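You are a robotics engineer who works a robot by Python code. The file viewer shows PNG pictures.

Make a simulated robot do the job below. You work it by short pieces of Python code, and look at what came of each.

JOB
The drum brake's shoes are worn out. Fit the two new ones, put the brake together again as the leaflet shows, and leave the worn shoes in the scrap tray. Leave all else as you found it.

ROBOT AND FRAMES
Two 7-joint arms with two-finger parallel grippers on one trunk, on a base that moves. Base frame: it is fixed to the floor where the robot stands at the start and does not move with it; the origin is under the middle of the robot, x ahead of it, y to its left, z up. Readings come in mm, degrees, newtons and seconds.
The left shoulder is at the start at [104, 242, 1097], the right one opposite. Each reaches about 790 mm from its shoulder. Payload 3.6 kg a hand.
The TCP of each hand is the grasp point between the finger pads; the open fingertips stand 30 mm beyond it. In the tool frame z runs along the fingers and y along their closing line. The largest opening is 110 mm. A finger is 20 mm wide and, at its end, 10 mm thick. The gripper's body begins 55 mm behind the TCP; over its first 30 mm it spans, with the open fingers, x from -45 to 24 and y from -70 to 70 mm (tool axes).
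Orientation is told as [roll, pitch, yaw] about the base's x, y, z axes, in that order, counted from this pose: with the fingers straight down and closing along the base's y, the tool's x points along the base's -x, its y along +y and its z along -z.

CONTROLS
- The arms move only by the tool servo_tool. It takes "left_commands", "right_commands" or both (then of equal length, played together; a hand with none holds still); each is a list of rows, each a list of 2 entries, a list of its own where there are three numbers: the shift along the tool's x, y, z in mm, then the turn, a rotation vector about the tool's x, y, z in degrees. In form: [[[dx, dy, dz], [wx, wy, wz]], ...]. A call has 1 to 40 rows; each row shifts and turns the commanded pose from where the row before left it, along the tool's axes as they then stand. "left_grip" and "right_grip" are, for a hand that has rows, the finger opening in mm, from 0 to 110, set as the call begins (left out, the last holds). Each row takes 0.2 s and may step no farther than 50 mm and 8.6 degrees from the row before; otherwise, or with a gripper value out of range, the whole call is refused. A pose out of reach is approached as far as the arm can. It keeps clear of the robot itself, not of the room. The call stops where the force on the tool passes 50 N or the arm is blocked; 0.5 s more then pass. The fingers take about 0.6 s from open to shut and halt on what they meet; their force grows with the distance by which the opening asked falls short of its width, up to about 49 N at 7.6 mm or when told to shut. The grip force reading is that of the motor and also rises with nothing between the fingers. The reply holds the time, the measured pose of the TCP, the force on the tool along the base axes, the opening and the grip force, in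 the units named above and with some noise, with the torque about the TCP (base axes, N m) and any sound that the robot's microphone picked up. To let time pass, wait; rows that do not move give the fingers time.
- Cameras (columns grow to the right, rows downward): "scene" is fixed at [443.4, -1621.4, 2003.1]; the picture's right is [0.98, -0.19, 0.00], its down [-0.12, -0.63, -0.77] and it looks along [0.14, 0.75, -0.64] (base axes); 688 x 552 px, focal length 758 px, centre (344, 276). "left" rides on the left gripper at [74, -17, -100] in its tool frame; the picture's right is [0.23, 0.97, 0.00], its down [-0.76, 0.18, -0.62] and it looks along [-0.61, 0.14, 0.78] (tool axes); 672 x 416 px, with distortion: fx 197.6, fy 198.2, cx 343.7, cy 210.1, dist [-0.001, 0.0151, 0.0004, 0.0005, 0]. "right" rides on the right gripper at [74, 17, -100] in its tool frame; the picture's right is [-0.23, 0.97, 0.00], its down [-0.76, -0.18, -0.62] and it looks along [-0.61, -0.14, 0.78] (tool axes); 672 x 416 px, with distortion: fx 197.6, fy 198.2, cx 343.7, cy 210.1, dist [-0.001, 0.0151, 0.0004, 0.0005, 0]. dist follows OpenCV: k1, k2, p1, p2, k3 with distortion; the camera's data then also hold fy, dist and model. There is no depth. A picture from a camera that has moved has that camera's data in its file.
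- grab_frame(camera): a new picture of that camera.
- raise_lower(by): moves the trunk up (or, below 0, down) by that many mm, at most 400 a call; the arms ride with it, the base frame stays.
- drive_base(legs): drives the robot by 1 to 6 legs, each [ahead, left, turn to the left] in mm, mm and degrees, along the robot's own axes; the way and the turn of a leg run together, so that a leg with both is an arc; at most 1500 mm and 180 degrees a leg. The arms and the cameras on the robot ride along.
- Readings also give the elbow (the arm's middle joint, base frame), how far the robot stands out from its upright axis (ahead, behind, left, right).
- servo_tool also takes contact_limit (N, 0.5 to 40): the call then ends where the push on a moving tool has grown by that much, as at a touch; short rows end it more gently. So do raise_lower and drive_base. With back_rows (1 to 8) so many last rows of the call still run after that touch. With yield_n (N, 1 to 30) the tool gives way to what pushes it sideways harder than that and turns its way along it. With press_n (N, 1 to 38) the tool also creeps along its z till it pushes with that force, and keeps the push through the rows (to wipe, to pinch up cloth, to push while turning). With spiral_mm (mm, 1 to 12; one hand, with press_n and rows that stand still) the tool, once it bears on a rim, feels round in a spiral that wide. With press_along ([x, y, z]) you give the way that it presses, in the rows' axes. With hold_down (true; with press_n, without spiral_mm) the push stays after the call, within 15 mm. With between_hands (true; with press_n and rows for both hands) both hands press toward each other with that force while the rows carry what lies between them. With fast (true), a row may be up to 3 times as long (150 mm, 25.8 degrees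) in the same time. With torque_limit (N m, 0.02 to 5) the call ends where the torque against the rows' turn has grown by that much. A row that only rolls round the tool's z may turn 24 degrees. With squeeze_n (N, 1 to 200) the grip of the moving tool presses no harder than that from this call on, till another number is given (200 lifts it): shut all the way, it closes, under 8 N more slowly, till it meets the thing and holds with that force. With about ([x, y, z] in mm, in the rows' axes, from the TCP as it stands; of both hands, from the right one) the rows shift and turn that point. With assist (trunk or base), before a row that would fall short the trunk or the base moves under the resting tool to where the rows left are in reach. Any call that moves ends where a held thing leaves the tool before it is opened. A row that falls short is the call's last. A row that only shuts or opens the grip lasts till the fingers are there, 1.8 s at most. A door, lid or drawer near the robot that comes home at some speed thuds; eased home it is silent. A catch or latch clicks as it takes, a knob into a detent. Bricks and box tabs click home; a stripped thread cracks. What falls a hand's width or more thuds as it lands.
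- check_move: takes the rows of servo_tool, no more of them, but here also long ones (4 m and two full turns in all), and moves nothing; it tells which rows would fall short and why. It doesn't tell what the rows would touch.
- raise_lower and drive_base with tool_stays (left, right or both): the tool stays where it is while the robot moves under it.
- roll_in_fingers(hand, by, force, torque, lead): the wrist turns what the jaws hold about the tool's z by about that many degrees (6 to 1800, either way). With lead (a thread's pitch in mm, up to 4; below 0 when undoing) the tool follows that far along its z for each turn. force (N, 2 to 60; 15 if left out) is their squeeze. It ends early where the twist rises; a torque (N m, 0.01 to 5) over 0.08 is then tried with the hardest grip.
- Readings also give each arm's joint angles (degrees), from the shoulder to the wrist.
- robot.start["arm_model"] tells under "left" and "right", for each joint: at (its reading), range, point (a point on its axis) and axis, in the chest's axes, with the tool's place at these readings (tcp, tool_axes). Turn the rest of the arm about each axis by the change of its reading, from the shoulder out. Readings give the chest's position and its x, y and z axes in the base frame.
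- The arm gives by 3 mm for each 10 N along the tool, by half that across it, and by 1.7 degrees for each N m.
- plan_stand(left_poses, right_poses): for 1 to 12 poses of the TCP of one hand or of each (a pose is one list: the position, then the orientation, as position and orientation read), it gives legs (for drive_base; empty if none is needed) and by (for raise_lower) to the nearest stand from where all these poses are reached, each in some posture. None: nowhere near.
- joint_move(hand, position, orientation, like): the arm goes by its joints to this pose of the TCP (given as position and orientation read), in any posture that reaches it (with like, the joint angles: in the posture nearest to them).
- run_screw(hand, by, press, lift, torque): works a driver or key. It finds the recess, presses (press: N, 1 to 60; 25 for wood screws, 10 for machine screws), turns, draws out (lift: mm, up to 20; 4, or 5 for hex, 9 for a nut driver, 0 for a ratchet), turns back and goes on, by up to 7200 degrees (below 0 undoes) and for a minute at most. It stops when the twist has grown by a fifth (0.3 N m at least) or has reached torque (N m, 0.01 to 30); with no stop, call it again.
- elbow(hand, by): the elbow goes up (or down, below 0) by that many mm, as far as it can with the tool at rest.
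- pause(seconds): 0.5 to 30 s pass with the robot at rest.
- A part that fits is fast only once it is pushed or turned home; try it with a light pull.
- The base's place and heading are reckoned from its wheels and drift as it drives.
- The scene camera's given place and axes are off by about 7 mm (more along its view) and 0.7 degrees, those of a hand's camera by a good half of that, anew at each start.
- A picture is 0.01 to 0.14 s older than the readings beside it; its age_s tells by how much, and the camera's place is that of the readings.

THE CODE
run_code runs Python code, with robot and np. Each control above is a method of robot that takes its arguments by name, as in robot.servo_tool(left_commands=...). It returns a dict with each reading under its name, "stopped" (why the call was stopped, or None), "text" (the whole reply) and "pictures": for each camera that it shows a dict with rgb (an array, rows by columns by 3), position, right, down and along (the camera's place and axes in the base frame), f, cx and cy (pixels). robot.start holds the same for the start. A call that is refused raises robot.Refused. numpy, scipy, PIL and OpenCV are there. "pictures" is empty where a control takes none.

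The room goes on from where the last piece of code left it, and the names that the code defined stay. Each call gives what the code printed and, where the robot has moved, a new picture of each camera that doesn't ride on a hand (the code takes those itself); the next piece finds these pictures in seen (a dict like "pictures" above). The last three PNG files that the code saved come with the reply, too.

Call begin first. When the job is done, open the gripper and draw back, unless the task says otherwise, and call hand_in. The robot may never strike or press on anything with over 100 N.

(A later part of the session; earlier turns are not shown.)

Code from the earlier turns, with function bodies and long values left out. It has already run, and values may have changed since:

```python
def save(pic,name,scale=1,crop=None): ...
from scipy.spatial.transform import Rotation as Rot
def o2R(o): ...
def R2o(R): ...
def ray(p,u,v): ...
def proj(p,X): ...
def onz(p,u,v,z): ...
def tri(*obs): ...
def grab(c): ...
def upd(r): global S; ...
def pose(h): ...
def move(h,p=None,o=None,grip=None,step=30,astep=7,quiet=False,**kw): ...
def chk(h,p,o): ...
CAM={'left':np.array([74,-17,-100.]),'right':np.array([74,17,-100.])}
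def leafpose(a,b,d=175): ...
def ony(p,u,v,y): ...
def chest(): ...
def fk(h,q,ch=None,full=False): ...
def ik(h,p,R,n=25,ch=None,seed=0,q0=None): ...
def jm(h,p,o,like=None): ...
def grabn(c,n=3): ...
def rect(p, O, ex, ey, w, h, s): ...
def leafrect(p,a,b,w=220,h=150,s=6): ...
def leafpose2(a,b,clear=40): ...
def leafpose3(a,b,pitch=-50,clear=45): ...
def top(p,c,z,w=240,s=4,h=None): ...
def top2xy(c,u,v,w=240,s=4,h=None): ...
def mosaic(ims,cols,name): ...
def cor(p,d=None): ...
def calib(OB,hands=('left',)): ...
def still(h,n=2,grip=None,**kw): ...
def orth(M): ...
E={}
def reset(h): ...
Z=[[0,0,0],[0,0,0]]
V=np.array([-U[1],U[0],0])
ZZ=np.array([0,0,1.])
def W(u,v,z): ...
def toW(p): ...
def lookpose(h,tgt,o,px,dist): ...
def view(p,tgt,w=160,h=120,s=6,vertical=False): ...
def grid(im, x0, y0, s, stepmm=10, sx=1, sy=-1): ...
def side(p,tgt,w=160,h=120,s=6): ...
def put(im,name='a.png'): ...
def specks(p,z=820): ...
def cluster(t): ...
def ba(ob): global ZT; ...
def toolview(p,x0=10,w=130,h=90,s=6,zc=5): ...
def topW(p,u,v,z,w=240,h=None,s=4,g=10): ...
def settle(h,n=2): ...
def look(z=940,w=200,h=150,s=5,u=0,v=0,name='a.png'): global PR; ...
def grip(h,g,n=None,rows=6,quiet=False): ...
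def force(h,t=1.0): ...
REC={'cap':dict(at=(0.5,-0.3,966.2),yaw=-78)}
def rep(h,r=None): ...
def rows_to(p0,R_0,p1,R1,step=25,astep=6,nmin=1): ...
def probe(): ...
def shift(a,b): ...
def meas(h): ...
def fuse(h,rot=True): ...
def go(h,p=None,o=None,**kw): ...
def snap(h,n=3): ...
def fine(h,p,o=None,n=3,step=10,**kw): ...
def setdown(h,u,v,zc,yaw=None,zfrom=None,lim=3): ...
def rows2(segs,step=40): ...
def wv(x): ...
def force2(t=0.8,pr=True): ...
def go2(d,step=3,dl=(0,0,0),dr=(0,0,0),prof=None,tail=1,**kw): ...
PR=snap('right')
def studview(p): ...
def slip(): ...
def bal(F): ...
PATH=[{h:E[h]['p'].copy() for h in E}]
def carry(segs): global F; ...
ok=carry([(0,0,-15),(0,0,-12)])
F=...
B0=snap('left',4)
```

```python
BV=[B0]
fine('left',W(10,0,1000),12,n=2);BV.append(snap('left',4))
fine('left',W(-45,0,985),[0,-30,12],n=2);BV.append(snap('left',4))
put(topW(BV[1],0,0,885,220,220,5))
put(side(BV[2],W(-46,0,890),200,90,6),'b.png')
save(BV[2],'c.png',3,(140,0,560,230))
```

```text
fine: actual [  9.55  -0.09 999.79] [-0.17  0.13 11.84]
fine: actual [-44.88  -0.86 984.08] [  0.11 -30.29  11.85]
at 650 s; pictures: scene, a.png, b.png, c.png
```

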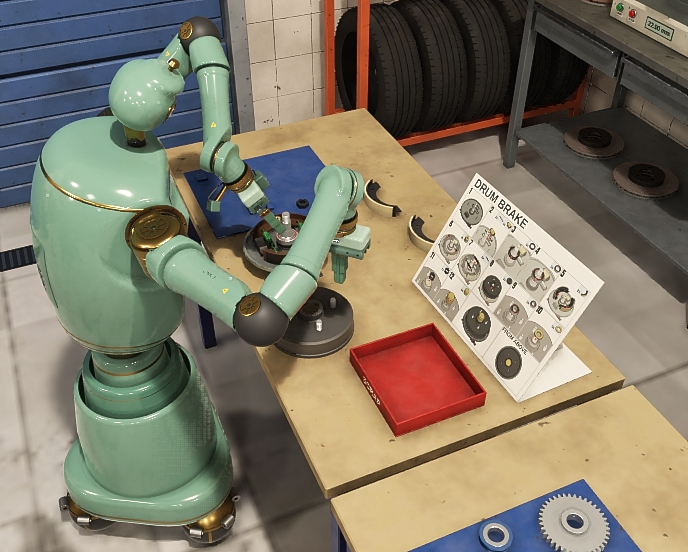

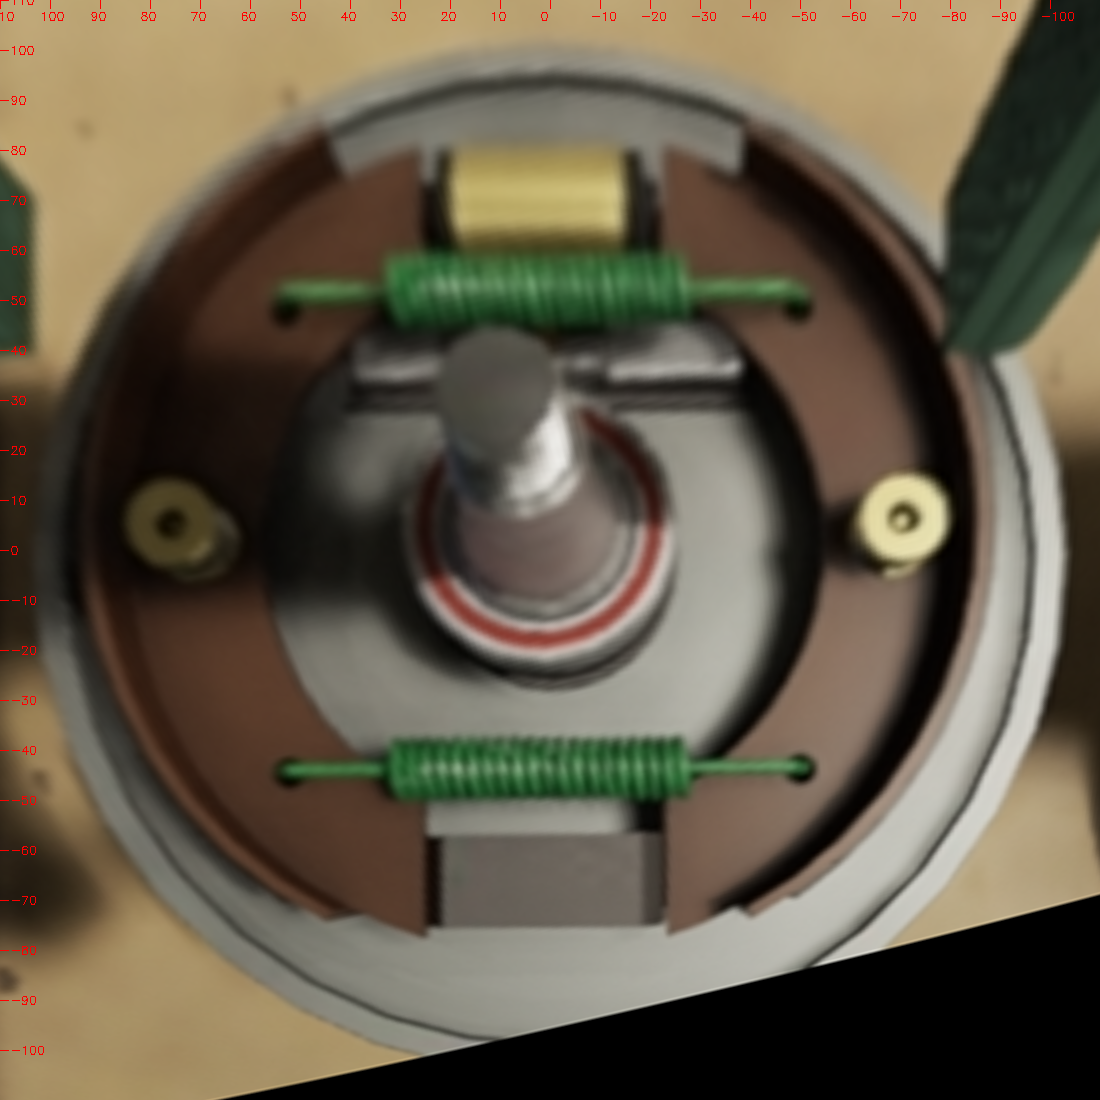

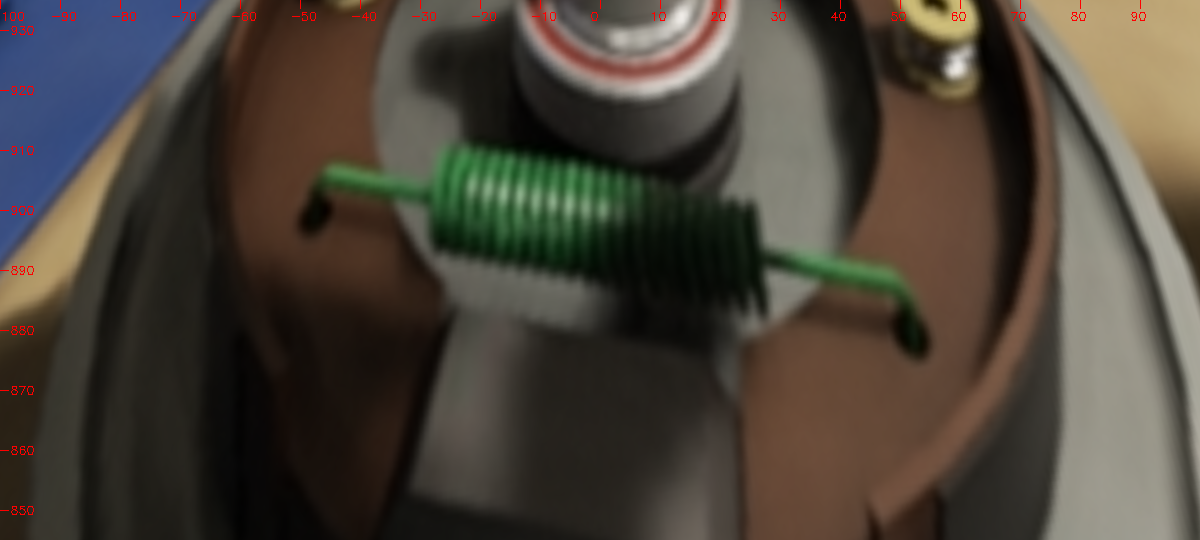

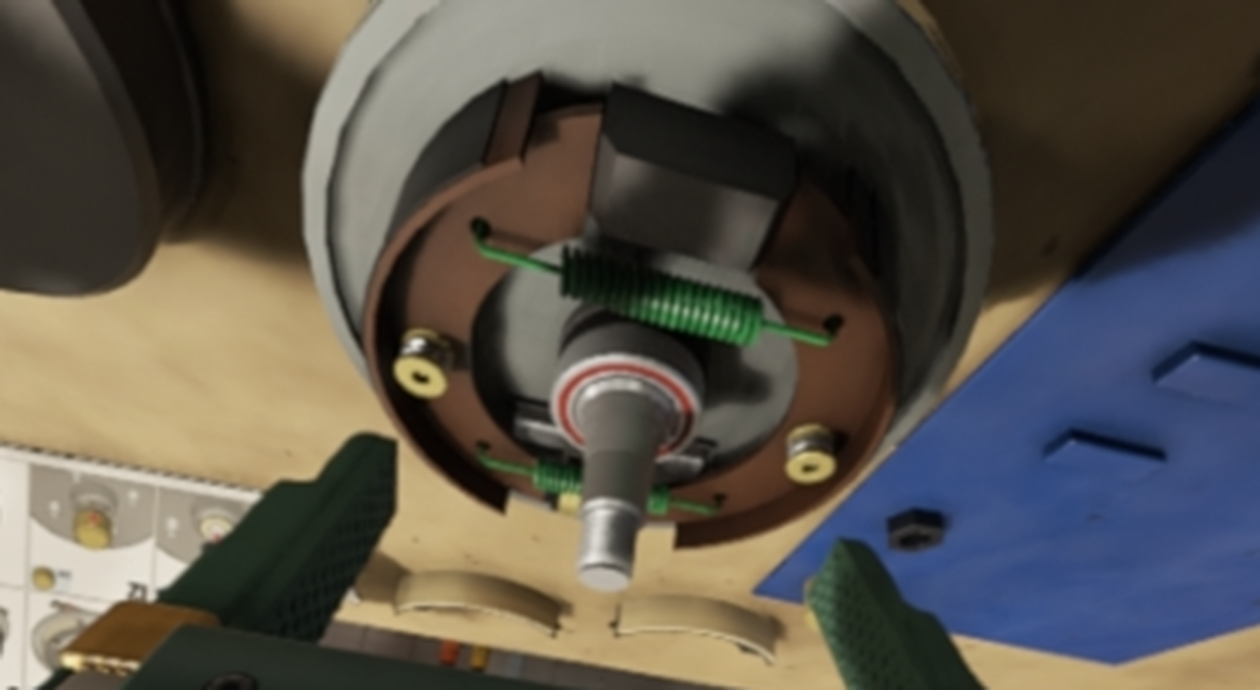

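```python
def tp(p,px,py,u=0,v=0,z=885,w=220,s=5,h=None):
    h=h or w
    return (p,*proj(p,W(u+h/2-py/s,v+w/2-px/s,z))[0])
def raw(p,px,py,s=3,x0=140,y0=0): return (p,(px+.5)/s-.5+x0,(py+.5)/s-.5+y0)
K={'FL':[(297,313),(287,311),(721,497)],'FR':[(808,314),(797,308),(484,447)],'NL':[(299,775),(289,773),(836,325)],'NR':[(812,773),(801,768),(480,228)],
'cupL':[(211,539),(171,521),(811,464)],'cupR':[(944,538),(904,517),(420,377)],'spF':[(570,299),(537,291)],'spN':[(573,779),(540,768)],'spindle':[(718,499),(498,387),(606,577)]}
for k,l in K.items():
    o=[tp(BV[0],*l[0]),tp(BV[1],*l[1])]+([raw(BV[2],*l[2])] if len(l)>2 else [])
    X,e=tri(*o);print(k,toW(X),e)
go('left',W(0,20,1030),-78,quiet=True)
OBSR=o2R([22,0,12]);OBSC=W(-70,-205,1005);OBSP=OBSC-OBSR@CAM['right'];print(toW(OBSP),toW(OBSP+OBSR@[0,70,-55]),toW(OBSP+OBSR@[0,0,30]))
```

```text
FL [ 45.94  51.79 888.59] [0.96 0.34 1.29]
FR [ 45.76 -48.6  890.04] [0.29 0.14 0.39]
NL [-45.02  51.39 889.16] [0.96 0.49 1.41]
NR [-44.16 -49.8  888.55] [0.61 0.3  0.57]
cupL [  0.67  69.07 900.12] [1.06 0.57 1.07]
cupR [  0.96 -66.86 902.15] [0.69 0.39 0.62]
spF [ 45.36   1.01 899.09] [0.77 0.77]
spN [-44.4    0.49 899.88] [0.46 0.46]
spindle [  0.8    1.32 959.78] [1.   0.35 1.28]
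[   4.   -183.3   905.91] [   4.   -139.    983.13] [   4.   -172.06  878.1 ]
at 654 s; pictures: scene
```

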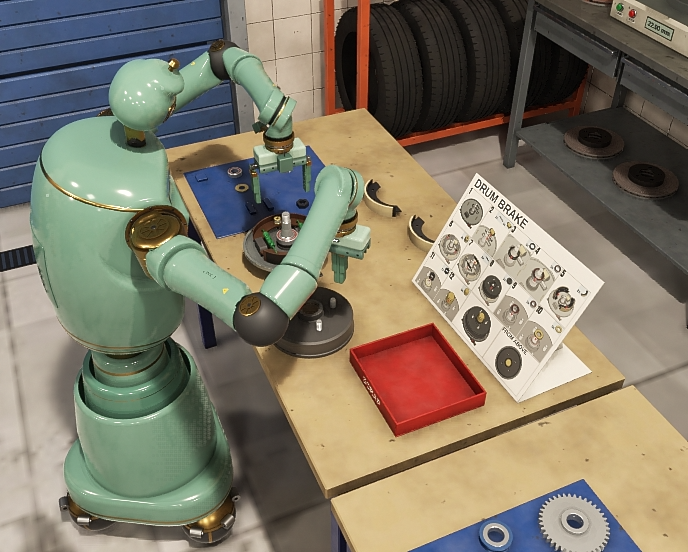

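```python
OBSP=OBSP+[0,0,10]
go('right',OBSP+[0,0,80],OBSR,quiet=True);fine('right',OBSP,OBSR,n=2)
fine('left',W(-44.4,0.8,975),-78,grip=24,n=2)
PL=snap('left');put(topW(PL,-44,0,899,140,70,8),'b.png')
look(900,220,110,5.5)
```

```text
fine: actual [   3.83 -182.59  916.53] [21.88  0.08 12.07]
fine: actual [-43.76   0.09 974.41] [  0.07   0.03 -77.74]
at 665 s; pictures: scene, b.png, a.png
```

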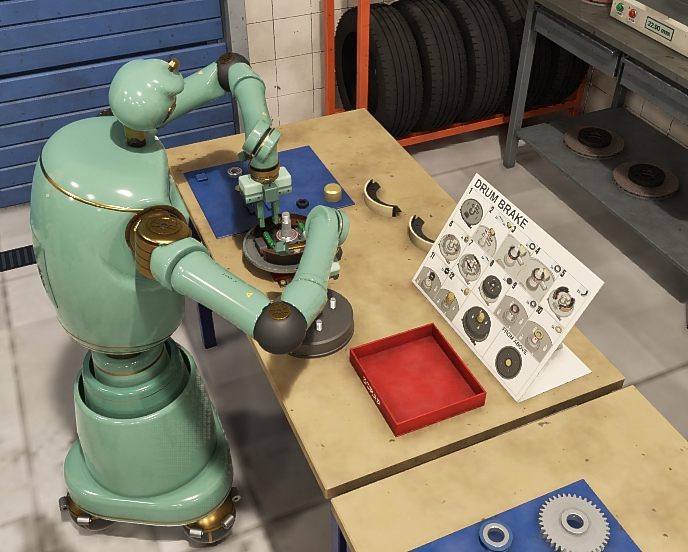

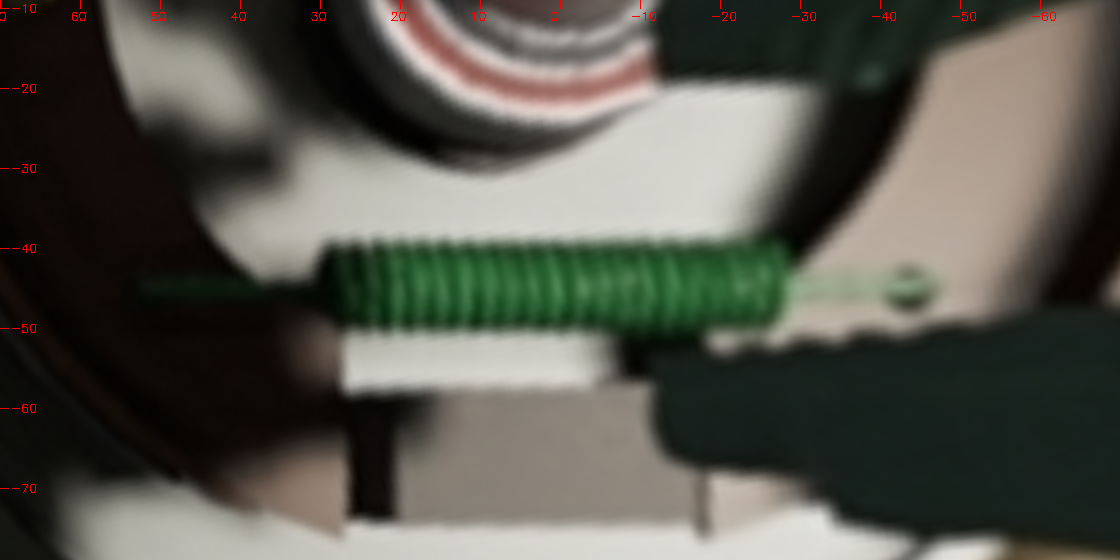

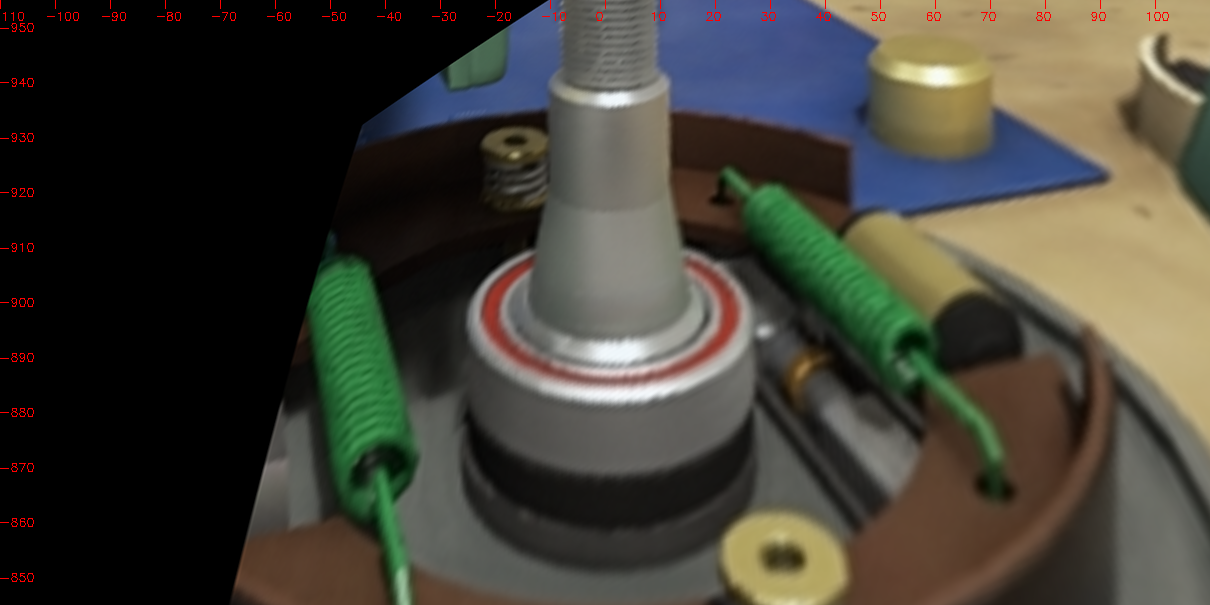

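```python
print(toW(tri(tp(BV[0],465,843),tp(BV[1],441,838),tp(PL,396,397,-44,0,899,140,8,70))[0]))
print(toW(tri(tp(BV[0],465,935),tp(BV[1],441,925),tp(PL,396,520,-44,0,899,140,8,70))[0]))
print('cyl',toW(tri(tp(BV[0],568,157),tp(BV[1],537,148))[0]))
# near spring from several views, on its own vertical plane
def planeU(p,u,v=0,z=890,w=140,h=50,s=8):
    return grid(rect(p,W(u,v+w/2,z+h/2),-V,-ZZ,w,h,s),v+w/2,z+h/2,s,10,sx=-1)
mosaic([planeU(BV[2],-44.7),planeU(BV[2],45.6)],1,'a.png')
OBSR=o2R([20,0,34]);OBSC=W(-45,-205,1012);OBSP=OBSC-OBSR@CAM['right'];print(toW(OBSP),toW(OBSP+OBSR@[0,70,-55]),toW(OBSP+OBSR@[0,0,30]))
fine('right',OBSP,OBSR,n=2)
look(900,220,110,5.5,name='b.png')
```

```text
[-57.72  19.59 895.12]
[-74.2   19.73 896.34]
cyl [ 72.38   1.13 898.53]
[  16.78 -160.38  912.22] [  -0.81 -116.83  987.84] [  12.94 -150.87  884.03]
fine: actual [  17.24 -160.46  913.18] [20.02  0.08 34.2 ]
at 668 s; pictures: scene, a.png, b.png
```

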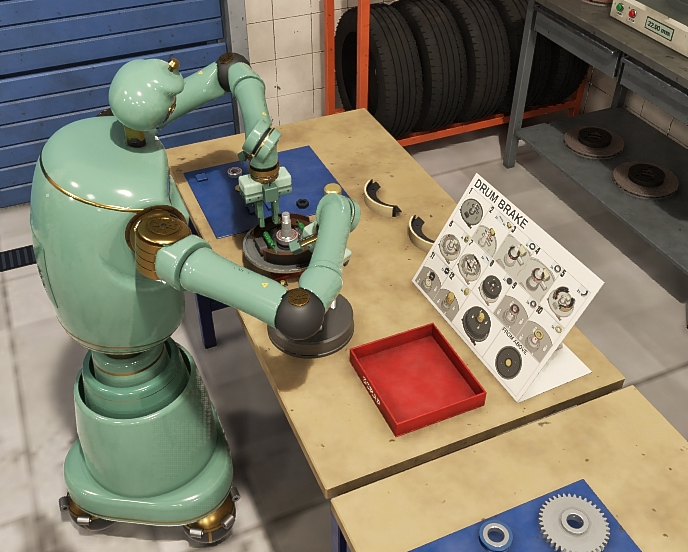

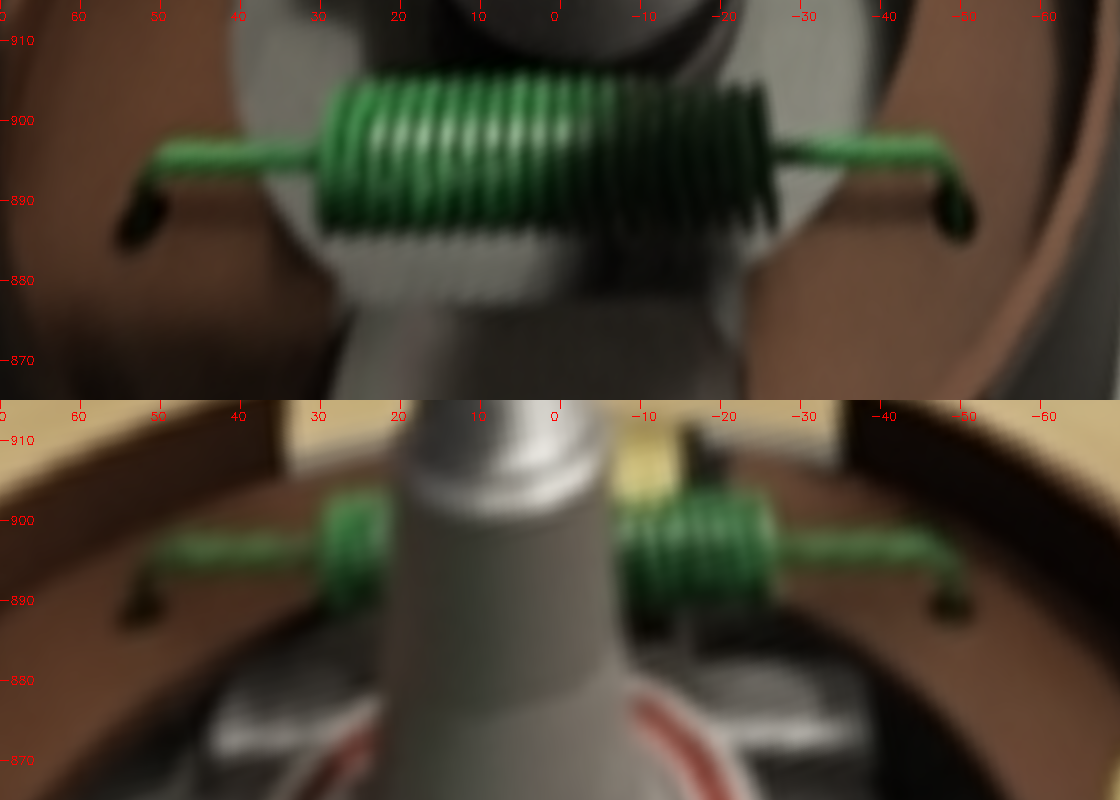

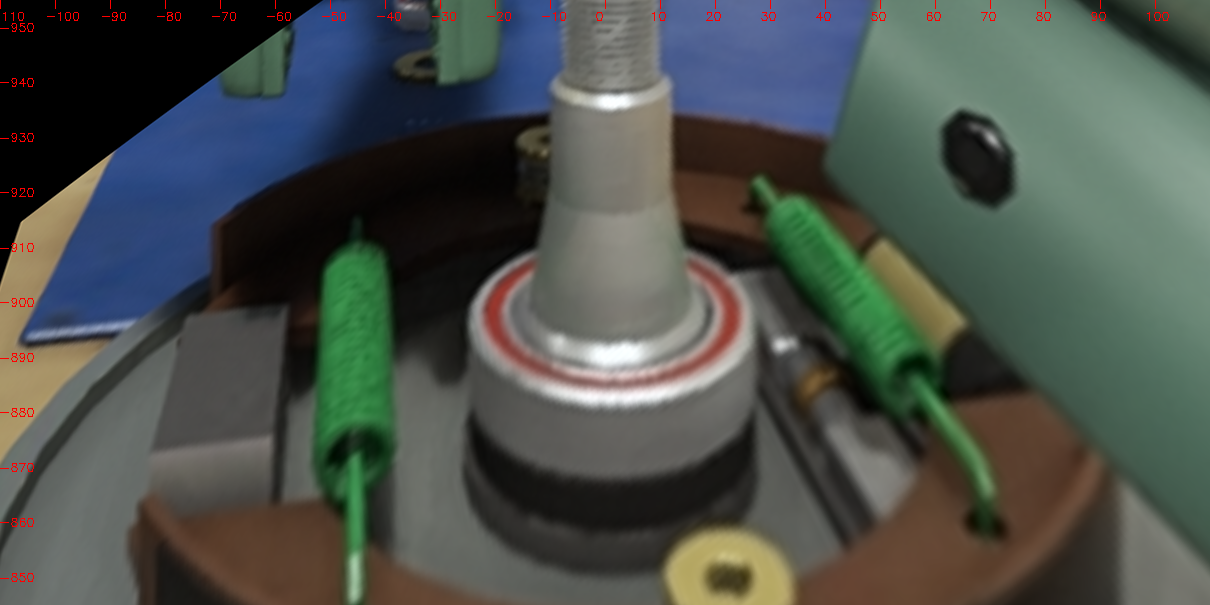

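```python
def sp(p,px,py,tgt,w,h,s):
    d=np.array(tgt)-p['position'];d/=np.linalg.norm(d);ex=np.cross(d,ZZ);ex/=np.linalg.norm(ex)
    return (p,*proj(p,np.array(tgt)+ex*(px/s-w/2)+ZZ*(h/2-py/s))[0])
def T(*o):
    X,e=tri(*o);print(toW(X),e);return toW(X)
A=(W(0,0,900),220,110,5.5)
print('anchor far-left corner');T(tp(BV[0],465,843),tp(BV[1],441,838),tp(PL,396,397,-44,0,899,140,8,70),sp(PR,289,306,*A))
print('anchor far-right corner');T(tp(BV[0],668,840),tp(BV[1],645,833),sp(PR,273,436,*A))
print('hole FR');T(tp(BV[0],808,314),tp(BV[1],797,308),raw(BV[2],484,447),sp(PR,986,522,*A))
print('cup R');T(tp(BV[0],944,538),tp(BV[1],904,517),raw(BV[2],420,377),sp(PR,729,578,*A))
print('coil end FR');T(tp(BV[0],722,299),tp(BV[1],690,291),sp(PR,912,381,*A))
print('coil end NR');T(tp(BV[0],724,776),tp(BV[1],690,768),sp(PR,355,458,*A),raw(BV[2],563,270))
print('cylinder top');T(tp(BV[0],652,210),tp(BV[1],625,200))
```

```text
anchor far-left corner
[-57.46  19.61 895.23] [0.7  0.49 1.11 0.78]
anchor far-right corner
[-56.56 -19.02 895.96] [0.48 0.3  0.18]
hole FR
[ 46.67 -49.06 888.87] [0.73 0.27 0.65 0.68]
cup R
[  1.26 -67.06 901.75] [0.81 0.34 0.61 0.35]
coil end FR
[ 46.14 -28.12 897.08] [0.81 0.83 0.18]
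coil end NR
[-44.41 -27.53 896.57] [1.91 0.16 0.17 1.85]
cylinder top
[ 63.1  -15.3  897.28] [0.38 0.38]
at 668 s; pictures: none, as the robot has not moved
```

```python
def Rtilt(b,yaw=-78): return Rot.from_rotvec(V*np.radians(b)).as_matrix()@o2R([0,0,yaw])
RN=Rtilt(7);SN=W(-44.7,0.8,896.3)
def at(Sp,R,d): return Sp-R@np.array([0,0,30-d])
go('left',W(-46,0.8,965),RN,grip=15,step=8,quiet=True)
fine('left',at(SN,RN,-14),RN,n=2,step=5)
look(915,130,100,8,u=-30,name='b.png')
PL=snap('left');put(topW(PL,-44,0,896.3,140,70,8),'a.png')
```

```text
fine: actual [-39.32   1.46 940.21] [ -7.13  -0.12 -77.79]
at 674 s; pictures: scene, b.png, a.png
```

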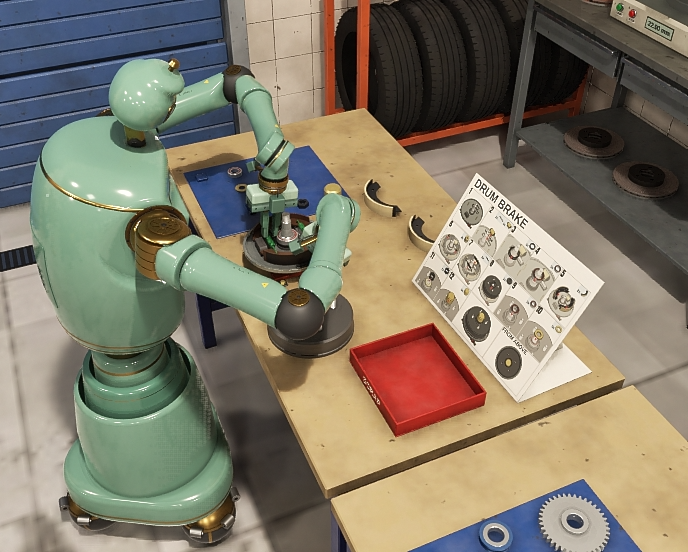

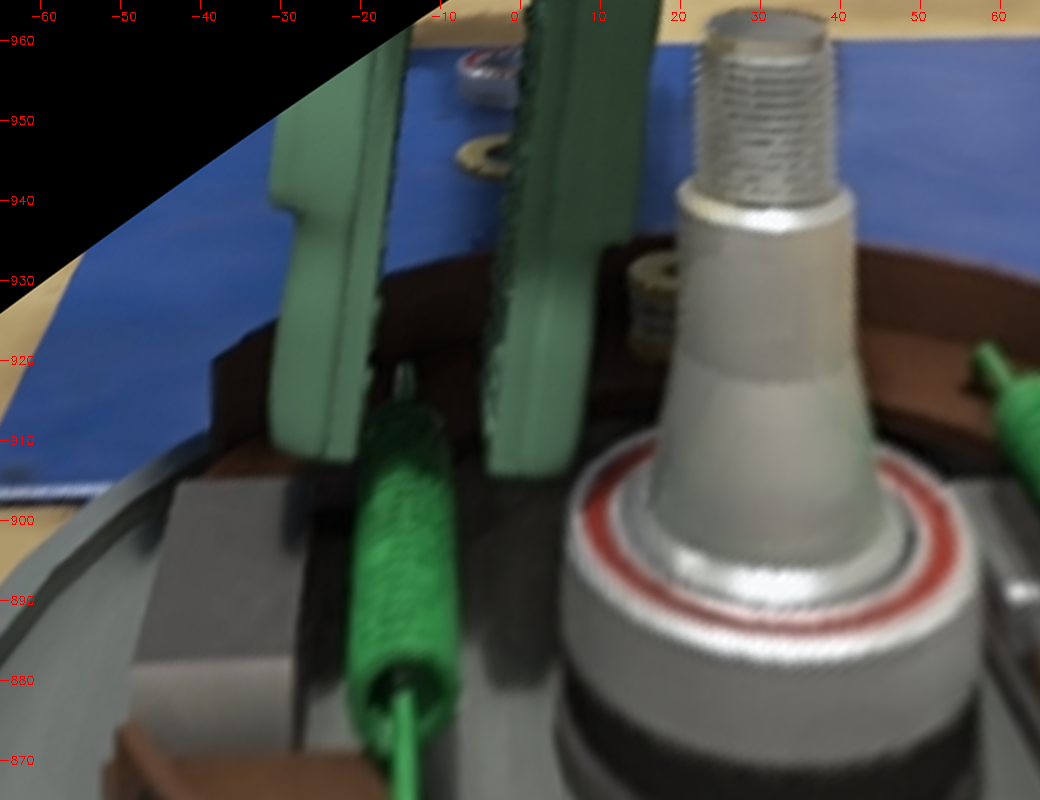

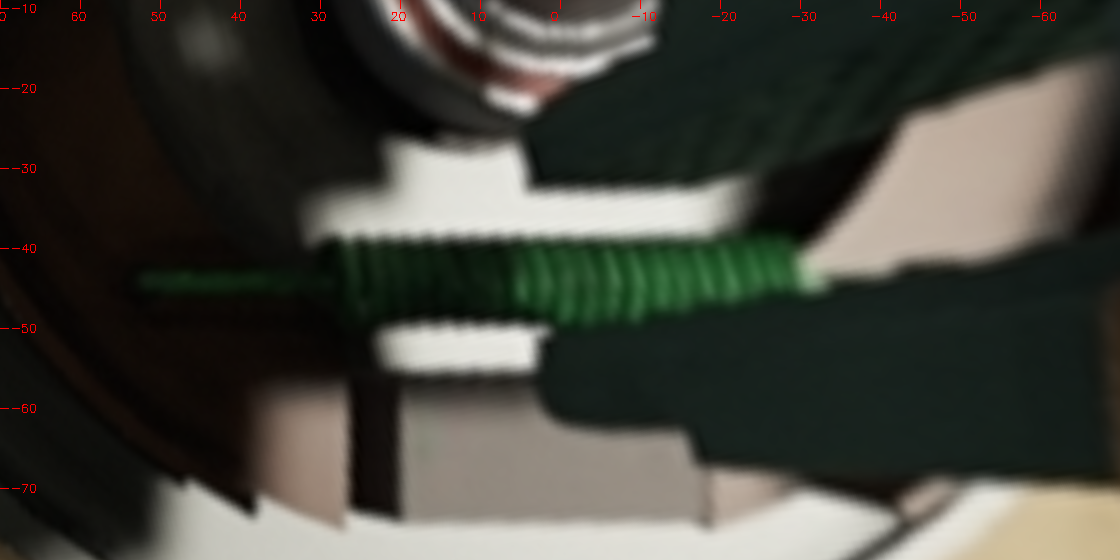

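```python
SN=W(-44.9,0.8,896.3)
r=go('left',at(SN,RN,6),step=1,contact_limit=3);force('left')
d=30-(RN.T@(SN-meas('left')[0]))[2];print('depth past axis',d)
look(915,130,100,8,u=-30,name='a.png')
grip('left',0,20);force('left')
look(915,130,100,8,u=-30,name='b.png')
```

```text
left est [-41.45   0.82 924.09] rd [-40.35   1.11 923.1 ] [ -7.2  -0.2 -77.7] F [ 0.19 -0.55  1.5 ] gap 14.5 gf 0.1
   | stopped in row 19 (left hand): the force on the tool changed by as much as was asked; the commanded pose now lies on the row's line, as far along as the tool got
  F(u,v,z) [ 0.45 -1.73  2.2 ] T [-0.03 -0.01  0.  ] W [-40.35   1.11 923.2 ] gap 14.4
depth past axis 1.9603671008406494
left est [-41.45   0.82 924.09] rd [-41.34   1.73 923.8 ] [ -6.9   0.  -77.9] F [ 1.03 -0.93  1.2 ] gap 12.2 gf 17.0
  F(u,v,z) [ 1.37 -1.72  1.5 ] T [-0.04 -0.01  0.04] W [-41.34   1.73 923.8 ] gap 12.2
at 681 s; pictures: scene, a.png, b.png
```

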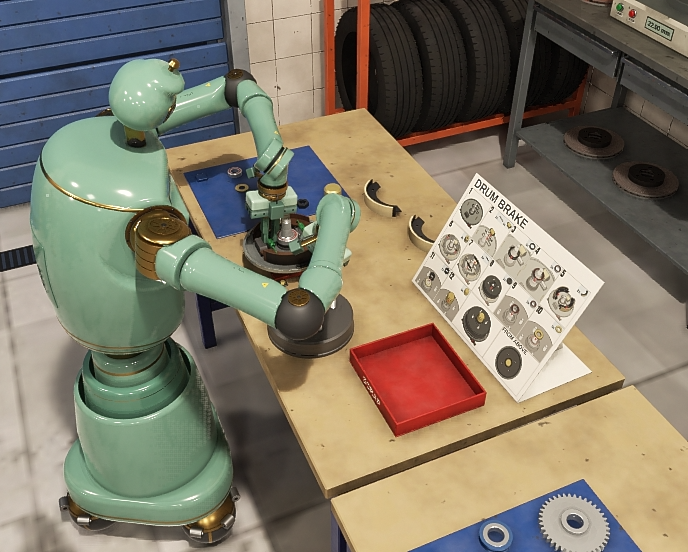

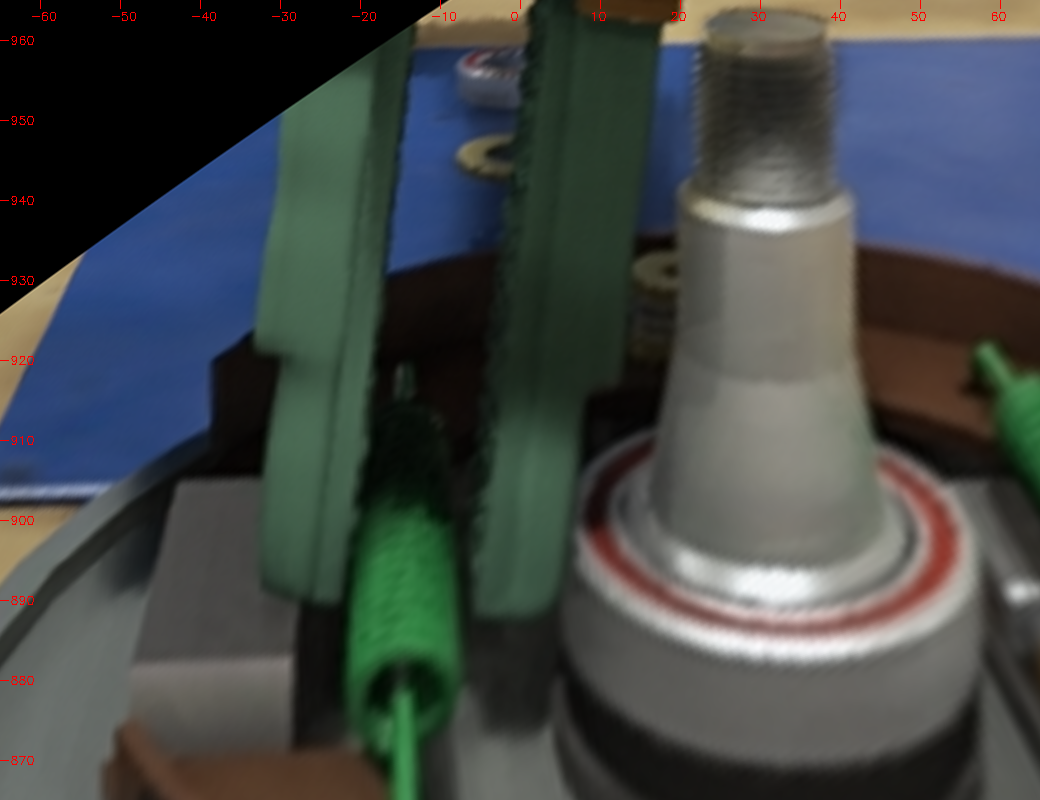

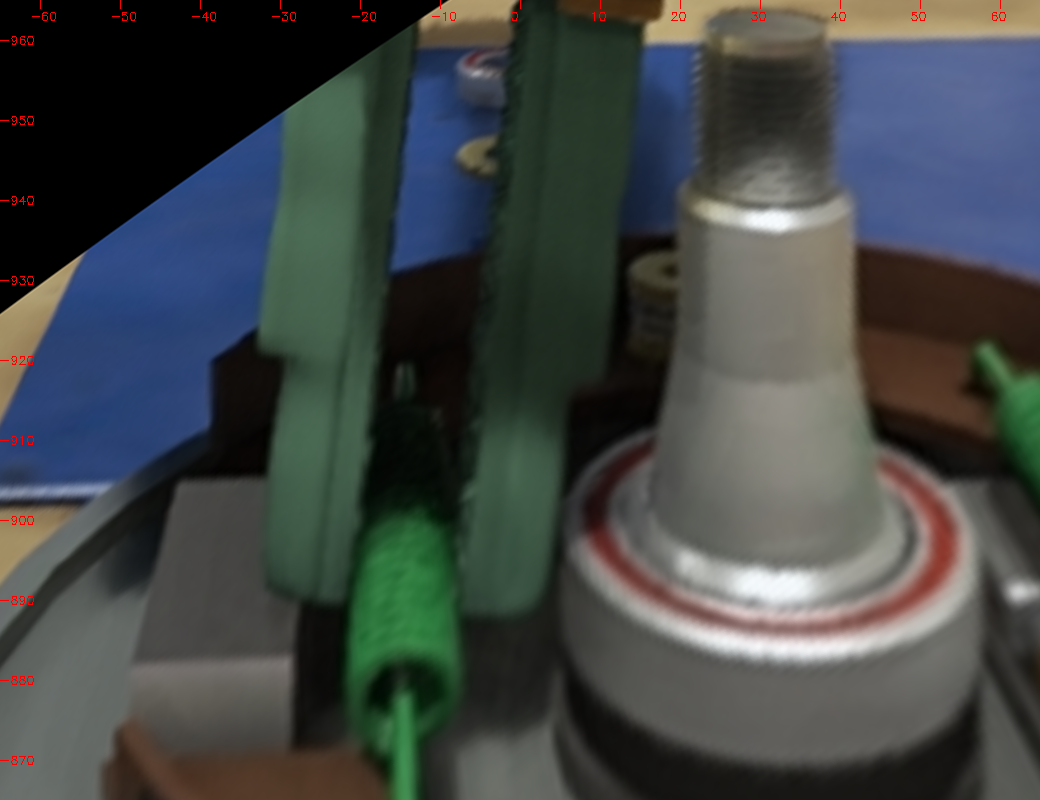

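```python
REC['spN']=dict(at=toW(meas('left')[0]),cmd=toW(E['left']['p']),R=RN,pic=snap('left'),picR=snap('right'))
for i in range(3):
    r=go('left',d=[0,0,2.5],step=0.8,contact_limit=6,dofuse=False,quiet=True);F=force('left',0.5)
    if r['stopped'] or F[2]<-5:break
rep('left')
look(905,130,130,7,u=-30,name='b.png')
```

```text
left est [-41.45   0.82 923.7 ] rd [-41.36   1.64 923.8 ] [ -6.9   0.1 -77.9] F [ 0.37 -0.18 -0.5 ] gap 12.2 gf 16.8
   | stopped in row 5 (left hand): the force on the tool changed by as much as was asked; the commanded pose now lies on the row's line, as far along as the tool got
  F(u,v,z) [ 0.84 -0.38  0.2 ] T [-0.04 -0.04  0.01] W [-41.36   1.64 923.8 ] gap 12.2
left est [-41.45   0.82 923.7 ] rd [-41.36   1.64 923.8 ] [ -6.9   0.1 -77.9] F [ 0.84 -0.38  0.2 ] gap 12.2 gf 17.1
at 684 s; pictures: scene, b.png
```

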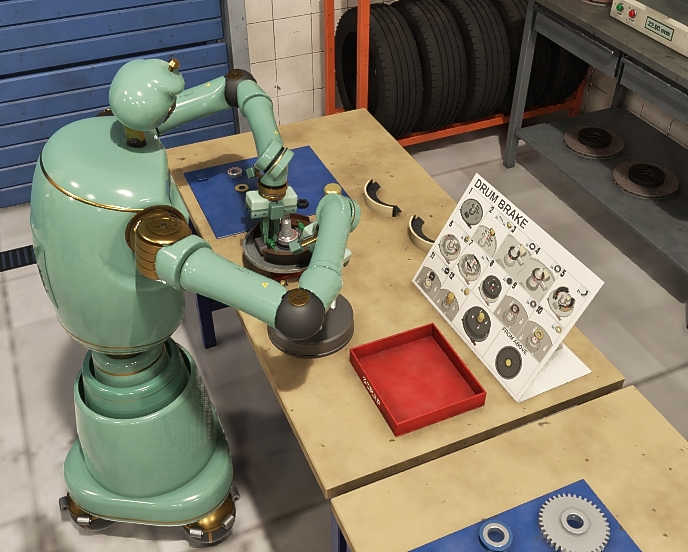

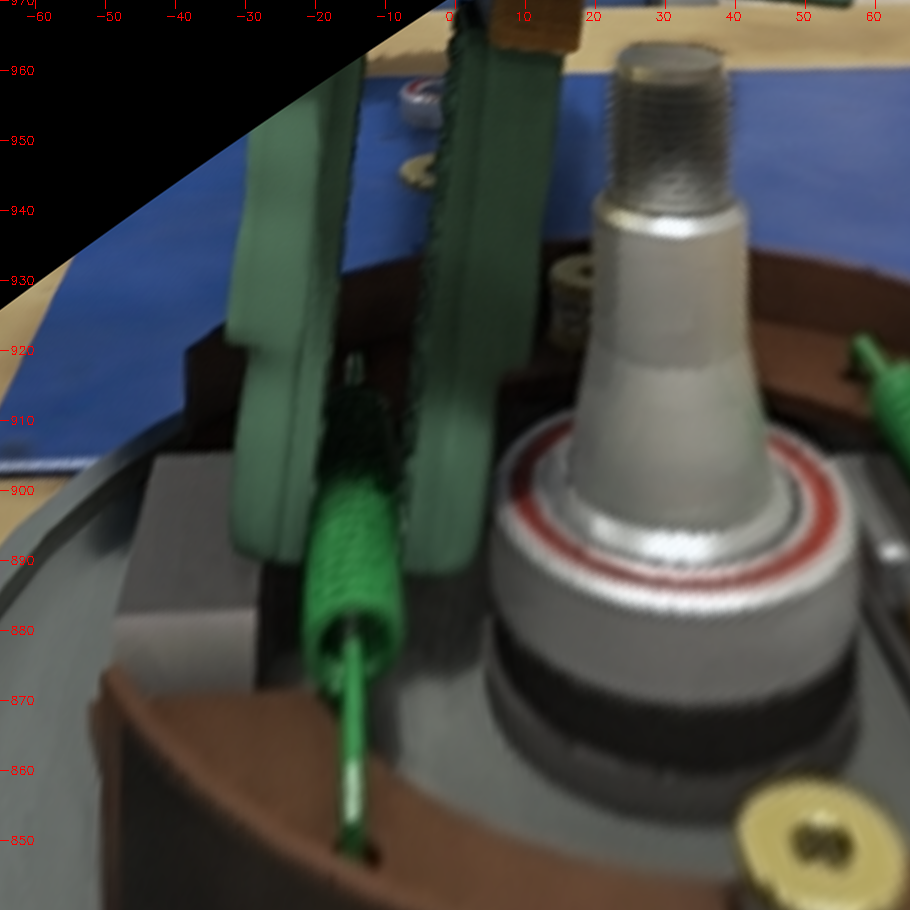

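```python
grip('left',0,45)
for i in range(5):
    r=go('left',d=[0,0,1.6],step=0.8,contact_limit=16,dofuse=False,quiet=True);rep('left');F=force('left',0.5)
    if r['stopped'] or F[2]<-15:break
look(905,130,130,7,u=-30,name='b.png')
```

```text
left est [-41.45   0.82 923.7 ] rd [-41.46   1.66 923.8 ] [ -6.8   0.1 -77.9] F [ 1.42 -1.02  1.9 ] gap 11.4 gf 45.6
left est [-41.45   0.82 925.3 ] rd [-41.36   1.64 923.8 ] [ -6.8   0.1 -77.9] F [-1.21  0.56 -0.5 ] gap 11.4 gf 46.2
  F(u,v,z) [-2.65 -0.46 -1.6 ] T [-0.   -0.1   0.03] W [-41.36   1.64 923.8 ] gap 11.4
left est [-41.45   0.82 926.9 ] rd [-42.29   1.63 926.8 ] [ -6.9   0.  -77.9] F [0.77 0.25 0.5 ] gap 11.3 gf 45.3
   | heard: pop
  F(u,v,z) [ 1.34 -0.9   0.1 ] T [-0.   -0.02  0.03] W [-42.38   1.65 926.8 ] gap 11.3
left est [-41.45   0.82 928.5 ] rd [-43.26   0.4  927.9 ] [ -7.    0.1 -77.9] F [ 0.55  0.19 -0.5 ] gap 11.3 gf 45.1
  F(u,v,z) [ 0.29 -0.06  0.1 ] T [ 0.02 -0.04 -0.01] W [-43.26   0.4  927.9 ] gap 11.3
left est [-41.45   0.82 930.1 ] rd [-42.06   0.76 928.9 ] [ -7.    0.1 -77.9] F [ 0.06 -1.14 -0.4 ] gap 11.3 gf 44.9
  F(u,v,z) [ 0.61 -0.03  0.2 ] T [-0.03 -0.   -0.01] W [-41.94   0.84 928.9 ] gap 11.3
left est [-41.45   0.82 931.7 ] rd [-42.15   1.8  930.  ] [ -7.    0.1 -77.9] F [ 0.57 -0.22  0.4 ] gap 11.3 gf 45.6
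  F(u,v,z) [-0.24 -0.66 -0.1 ] T [0.03 0.   0.02] W [-42.15   1.8  930.  ] gap 11.3
at 693 s; pictures: scene, b.png
```

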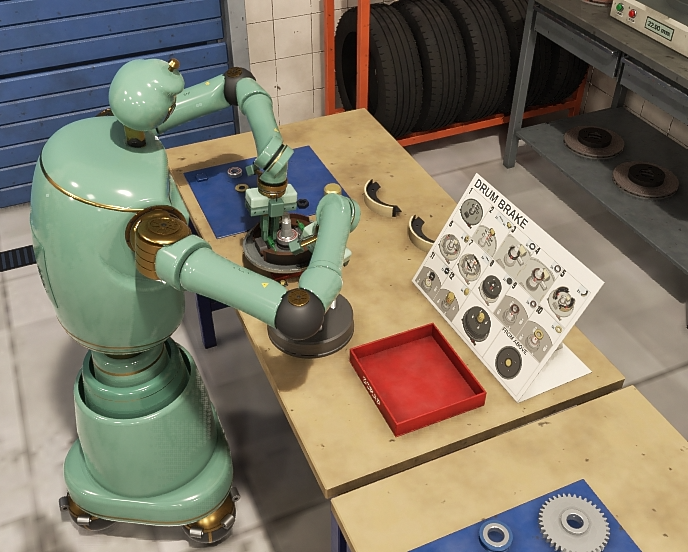

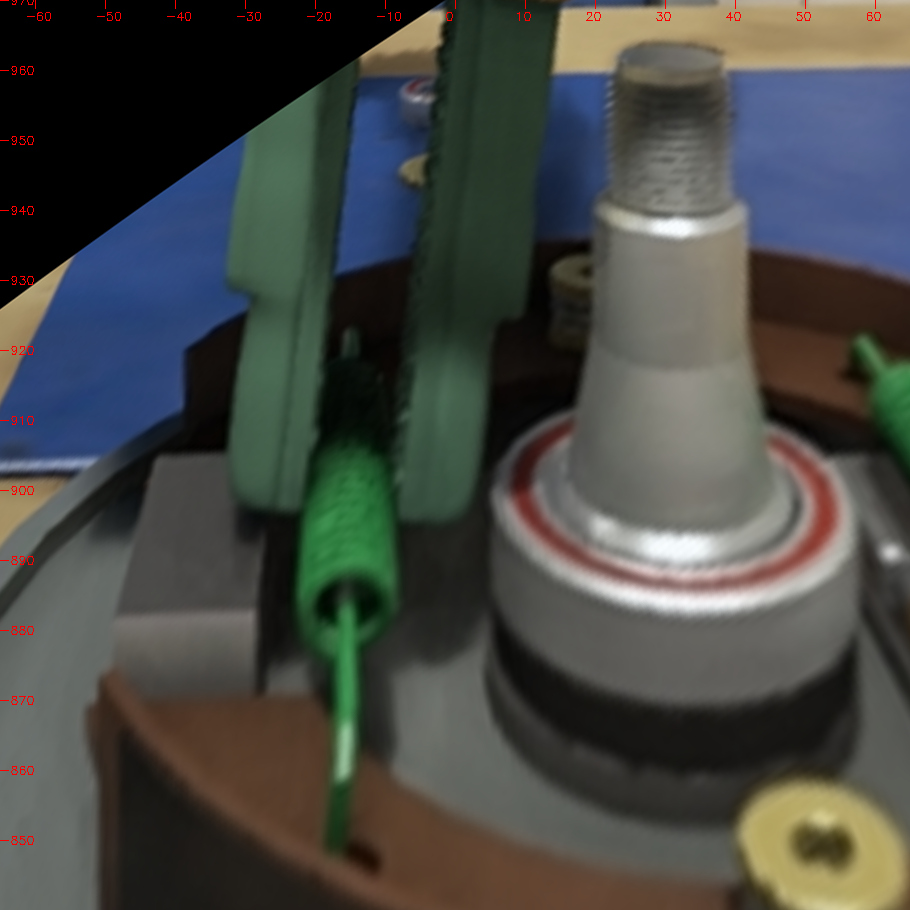

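```python
go('left',d=[0,0,12],step=2)
look(915,130,130,7,u=-30,name='b.png')
PL=snap('left');zs=toW(PL['tcp'])[2]-29.8
put(topW(PL,-44,0,zs,140,70,8),'a.png');print(zs)
```

```text
left est [-41.48   0.53 943.68] rd [-40.3    0.39 942.9 ] [ -7.    0.1 -77.9] F [ 0.43 -0.4   0.3 ] gap 11.3 gf 45.2
913.8545668019967
at 695 s; pictures: scene, b.png, a.png
```

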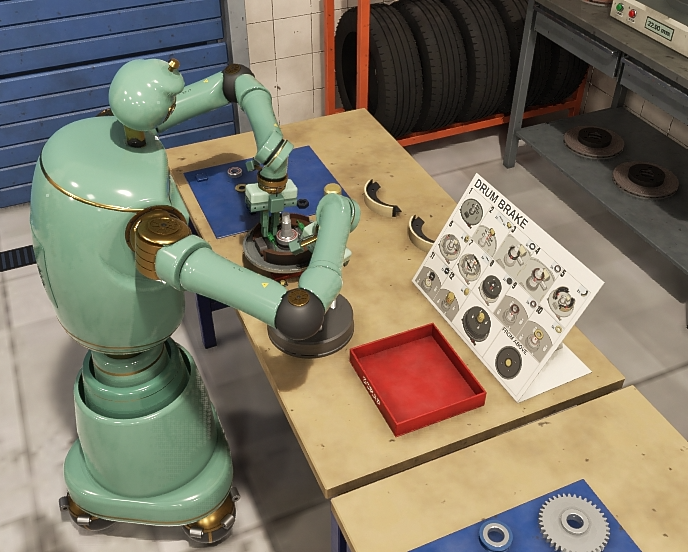

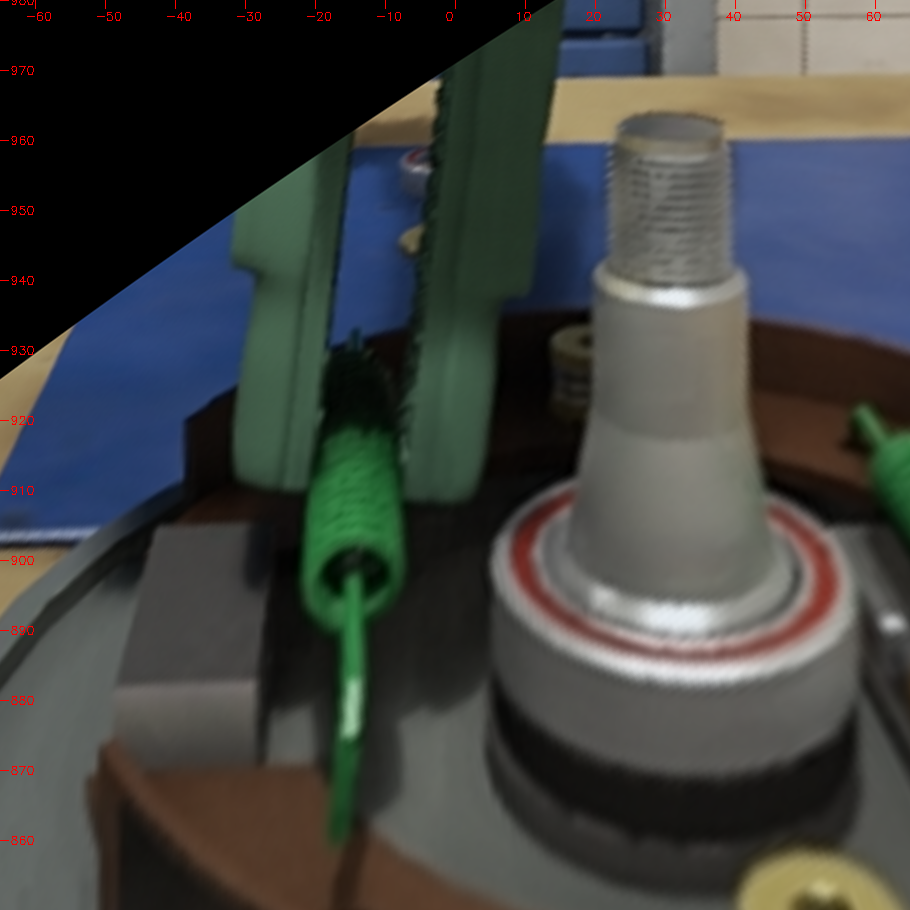

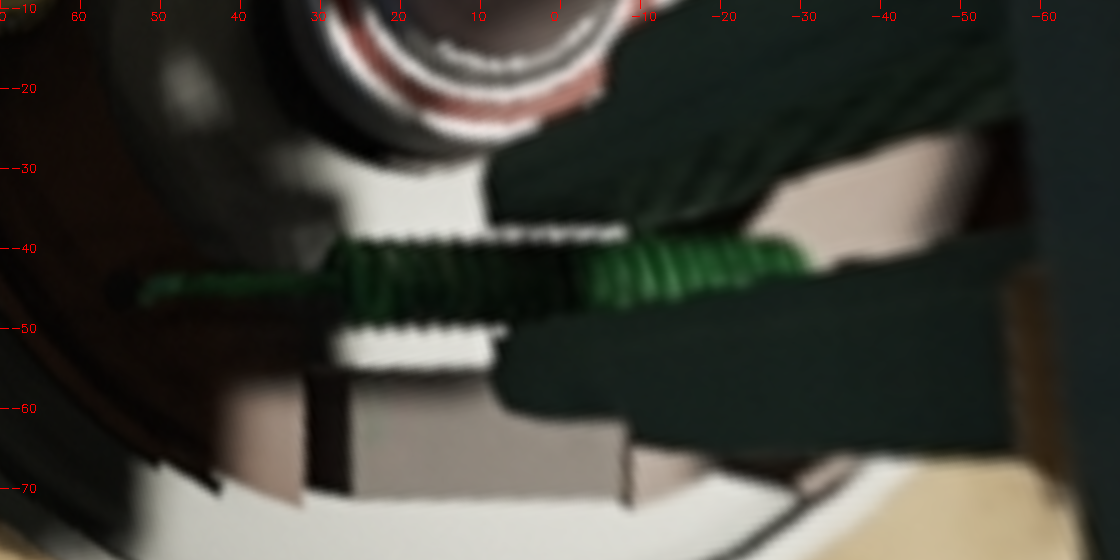

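```python
go('left',W(-48,0.8,985),-78,step=6,astep=2,quiet=True)
go('left',W(-40,120,985),step=12,quiet=True)
go('left',W(-20.7,232.5,940),step=12,quiet=True)
fine('left',W(-20.7,232.5,885),-78,n=2,step=8)
PL=snap('left');put(topW(PL,-20.7,232.5,830,140,70,8),'a.png')
put(topW(PL,-20.7,232.5,855,140,70,8),'b.png')
```

```text
fine: actual [-20.85 232.02 885.25] [ -0.01   0.16 -77.87]
at 707 s; pictures: scene, a.png, b.png
```

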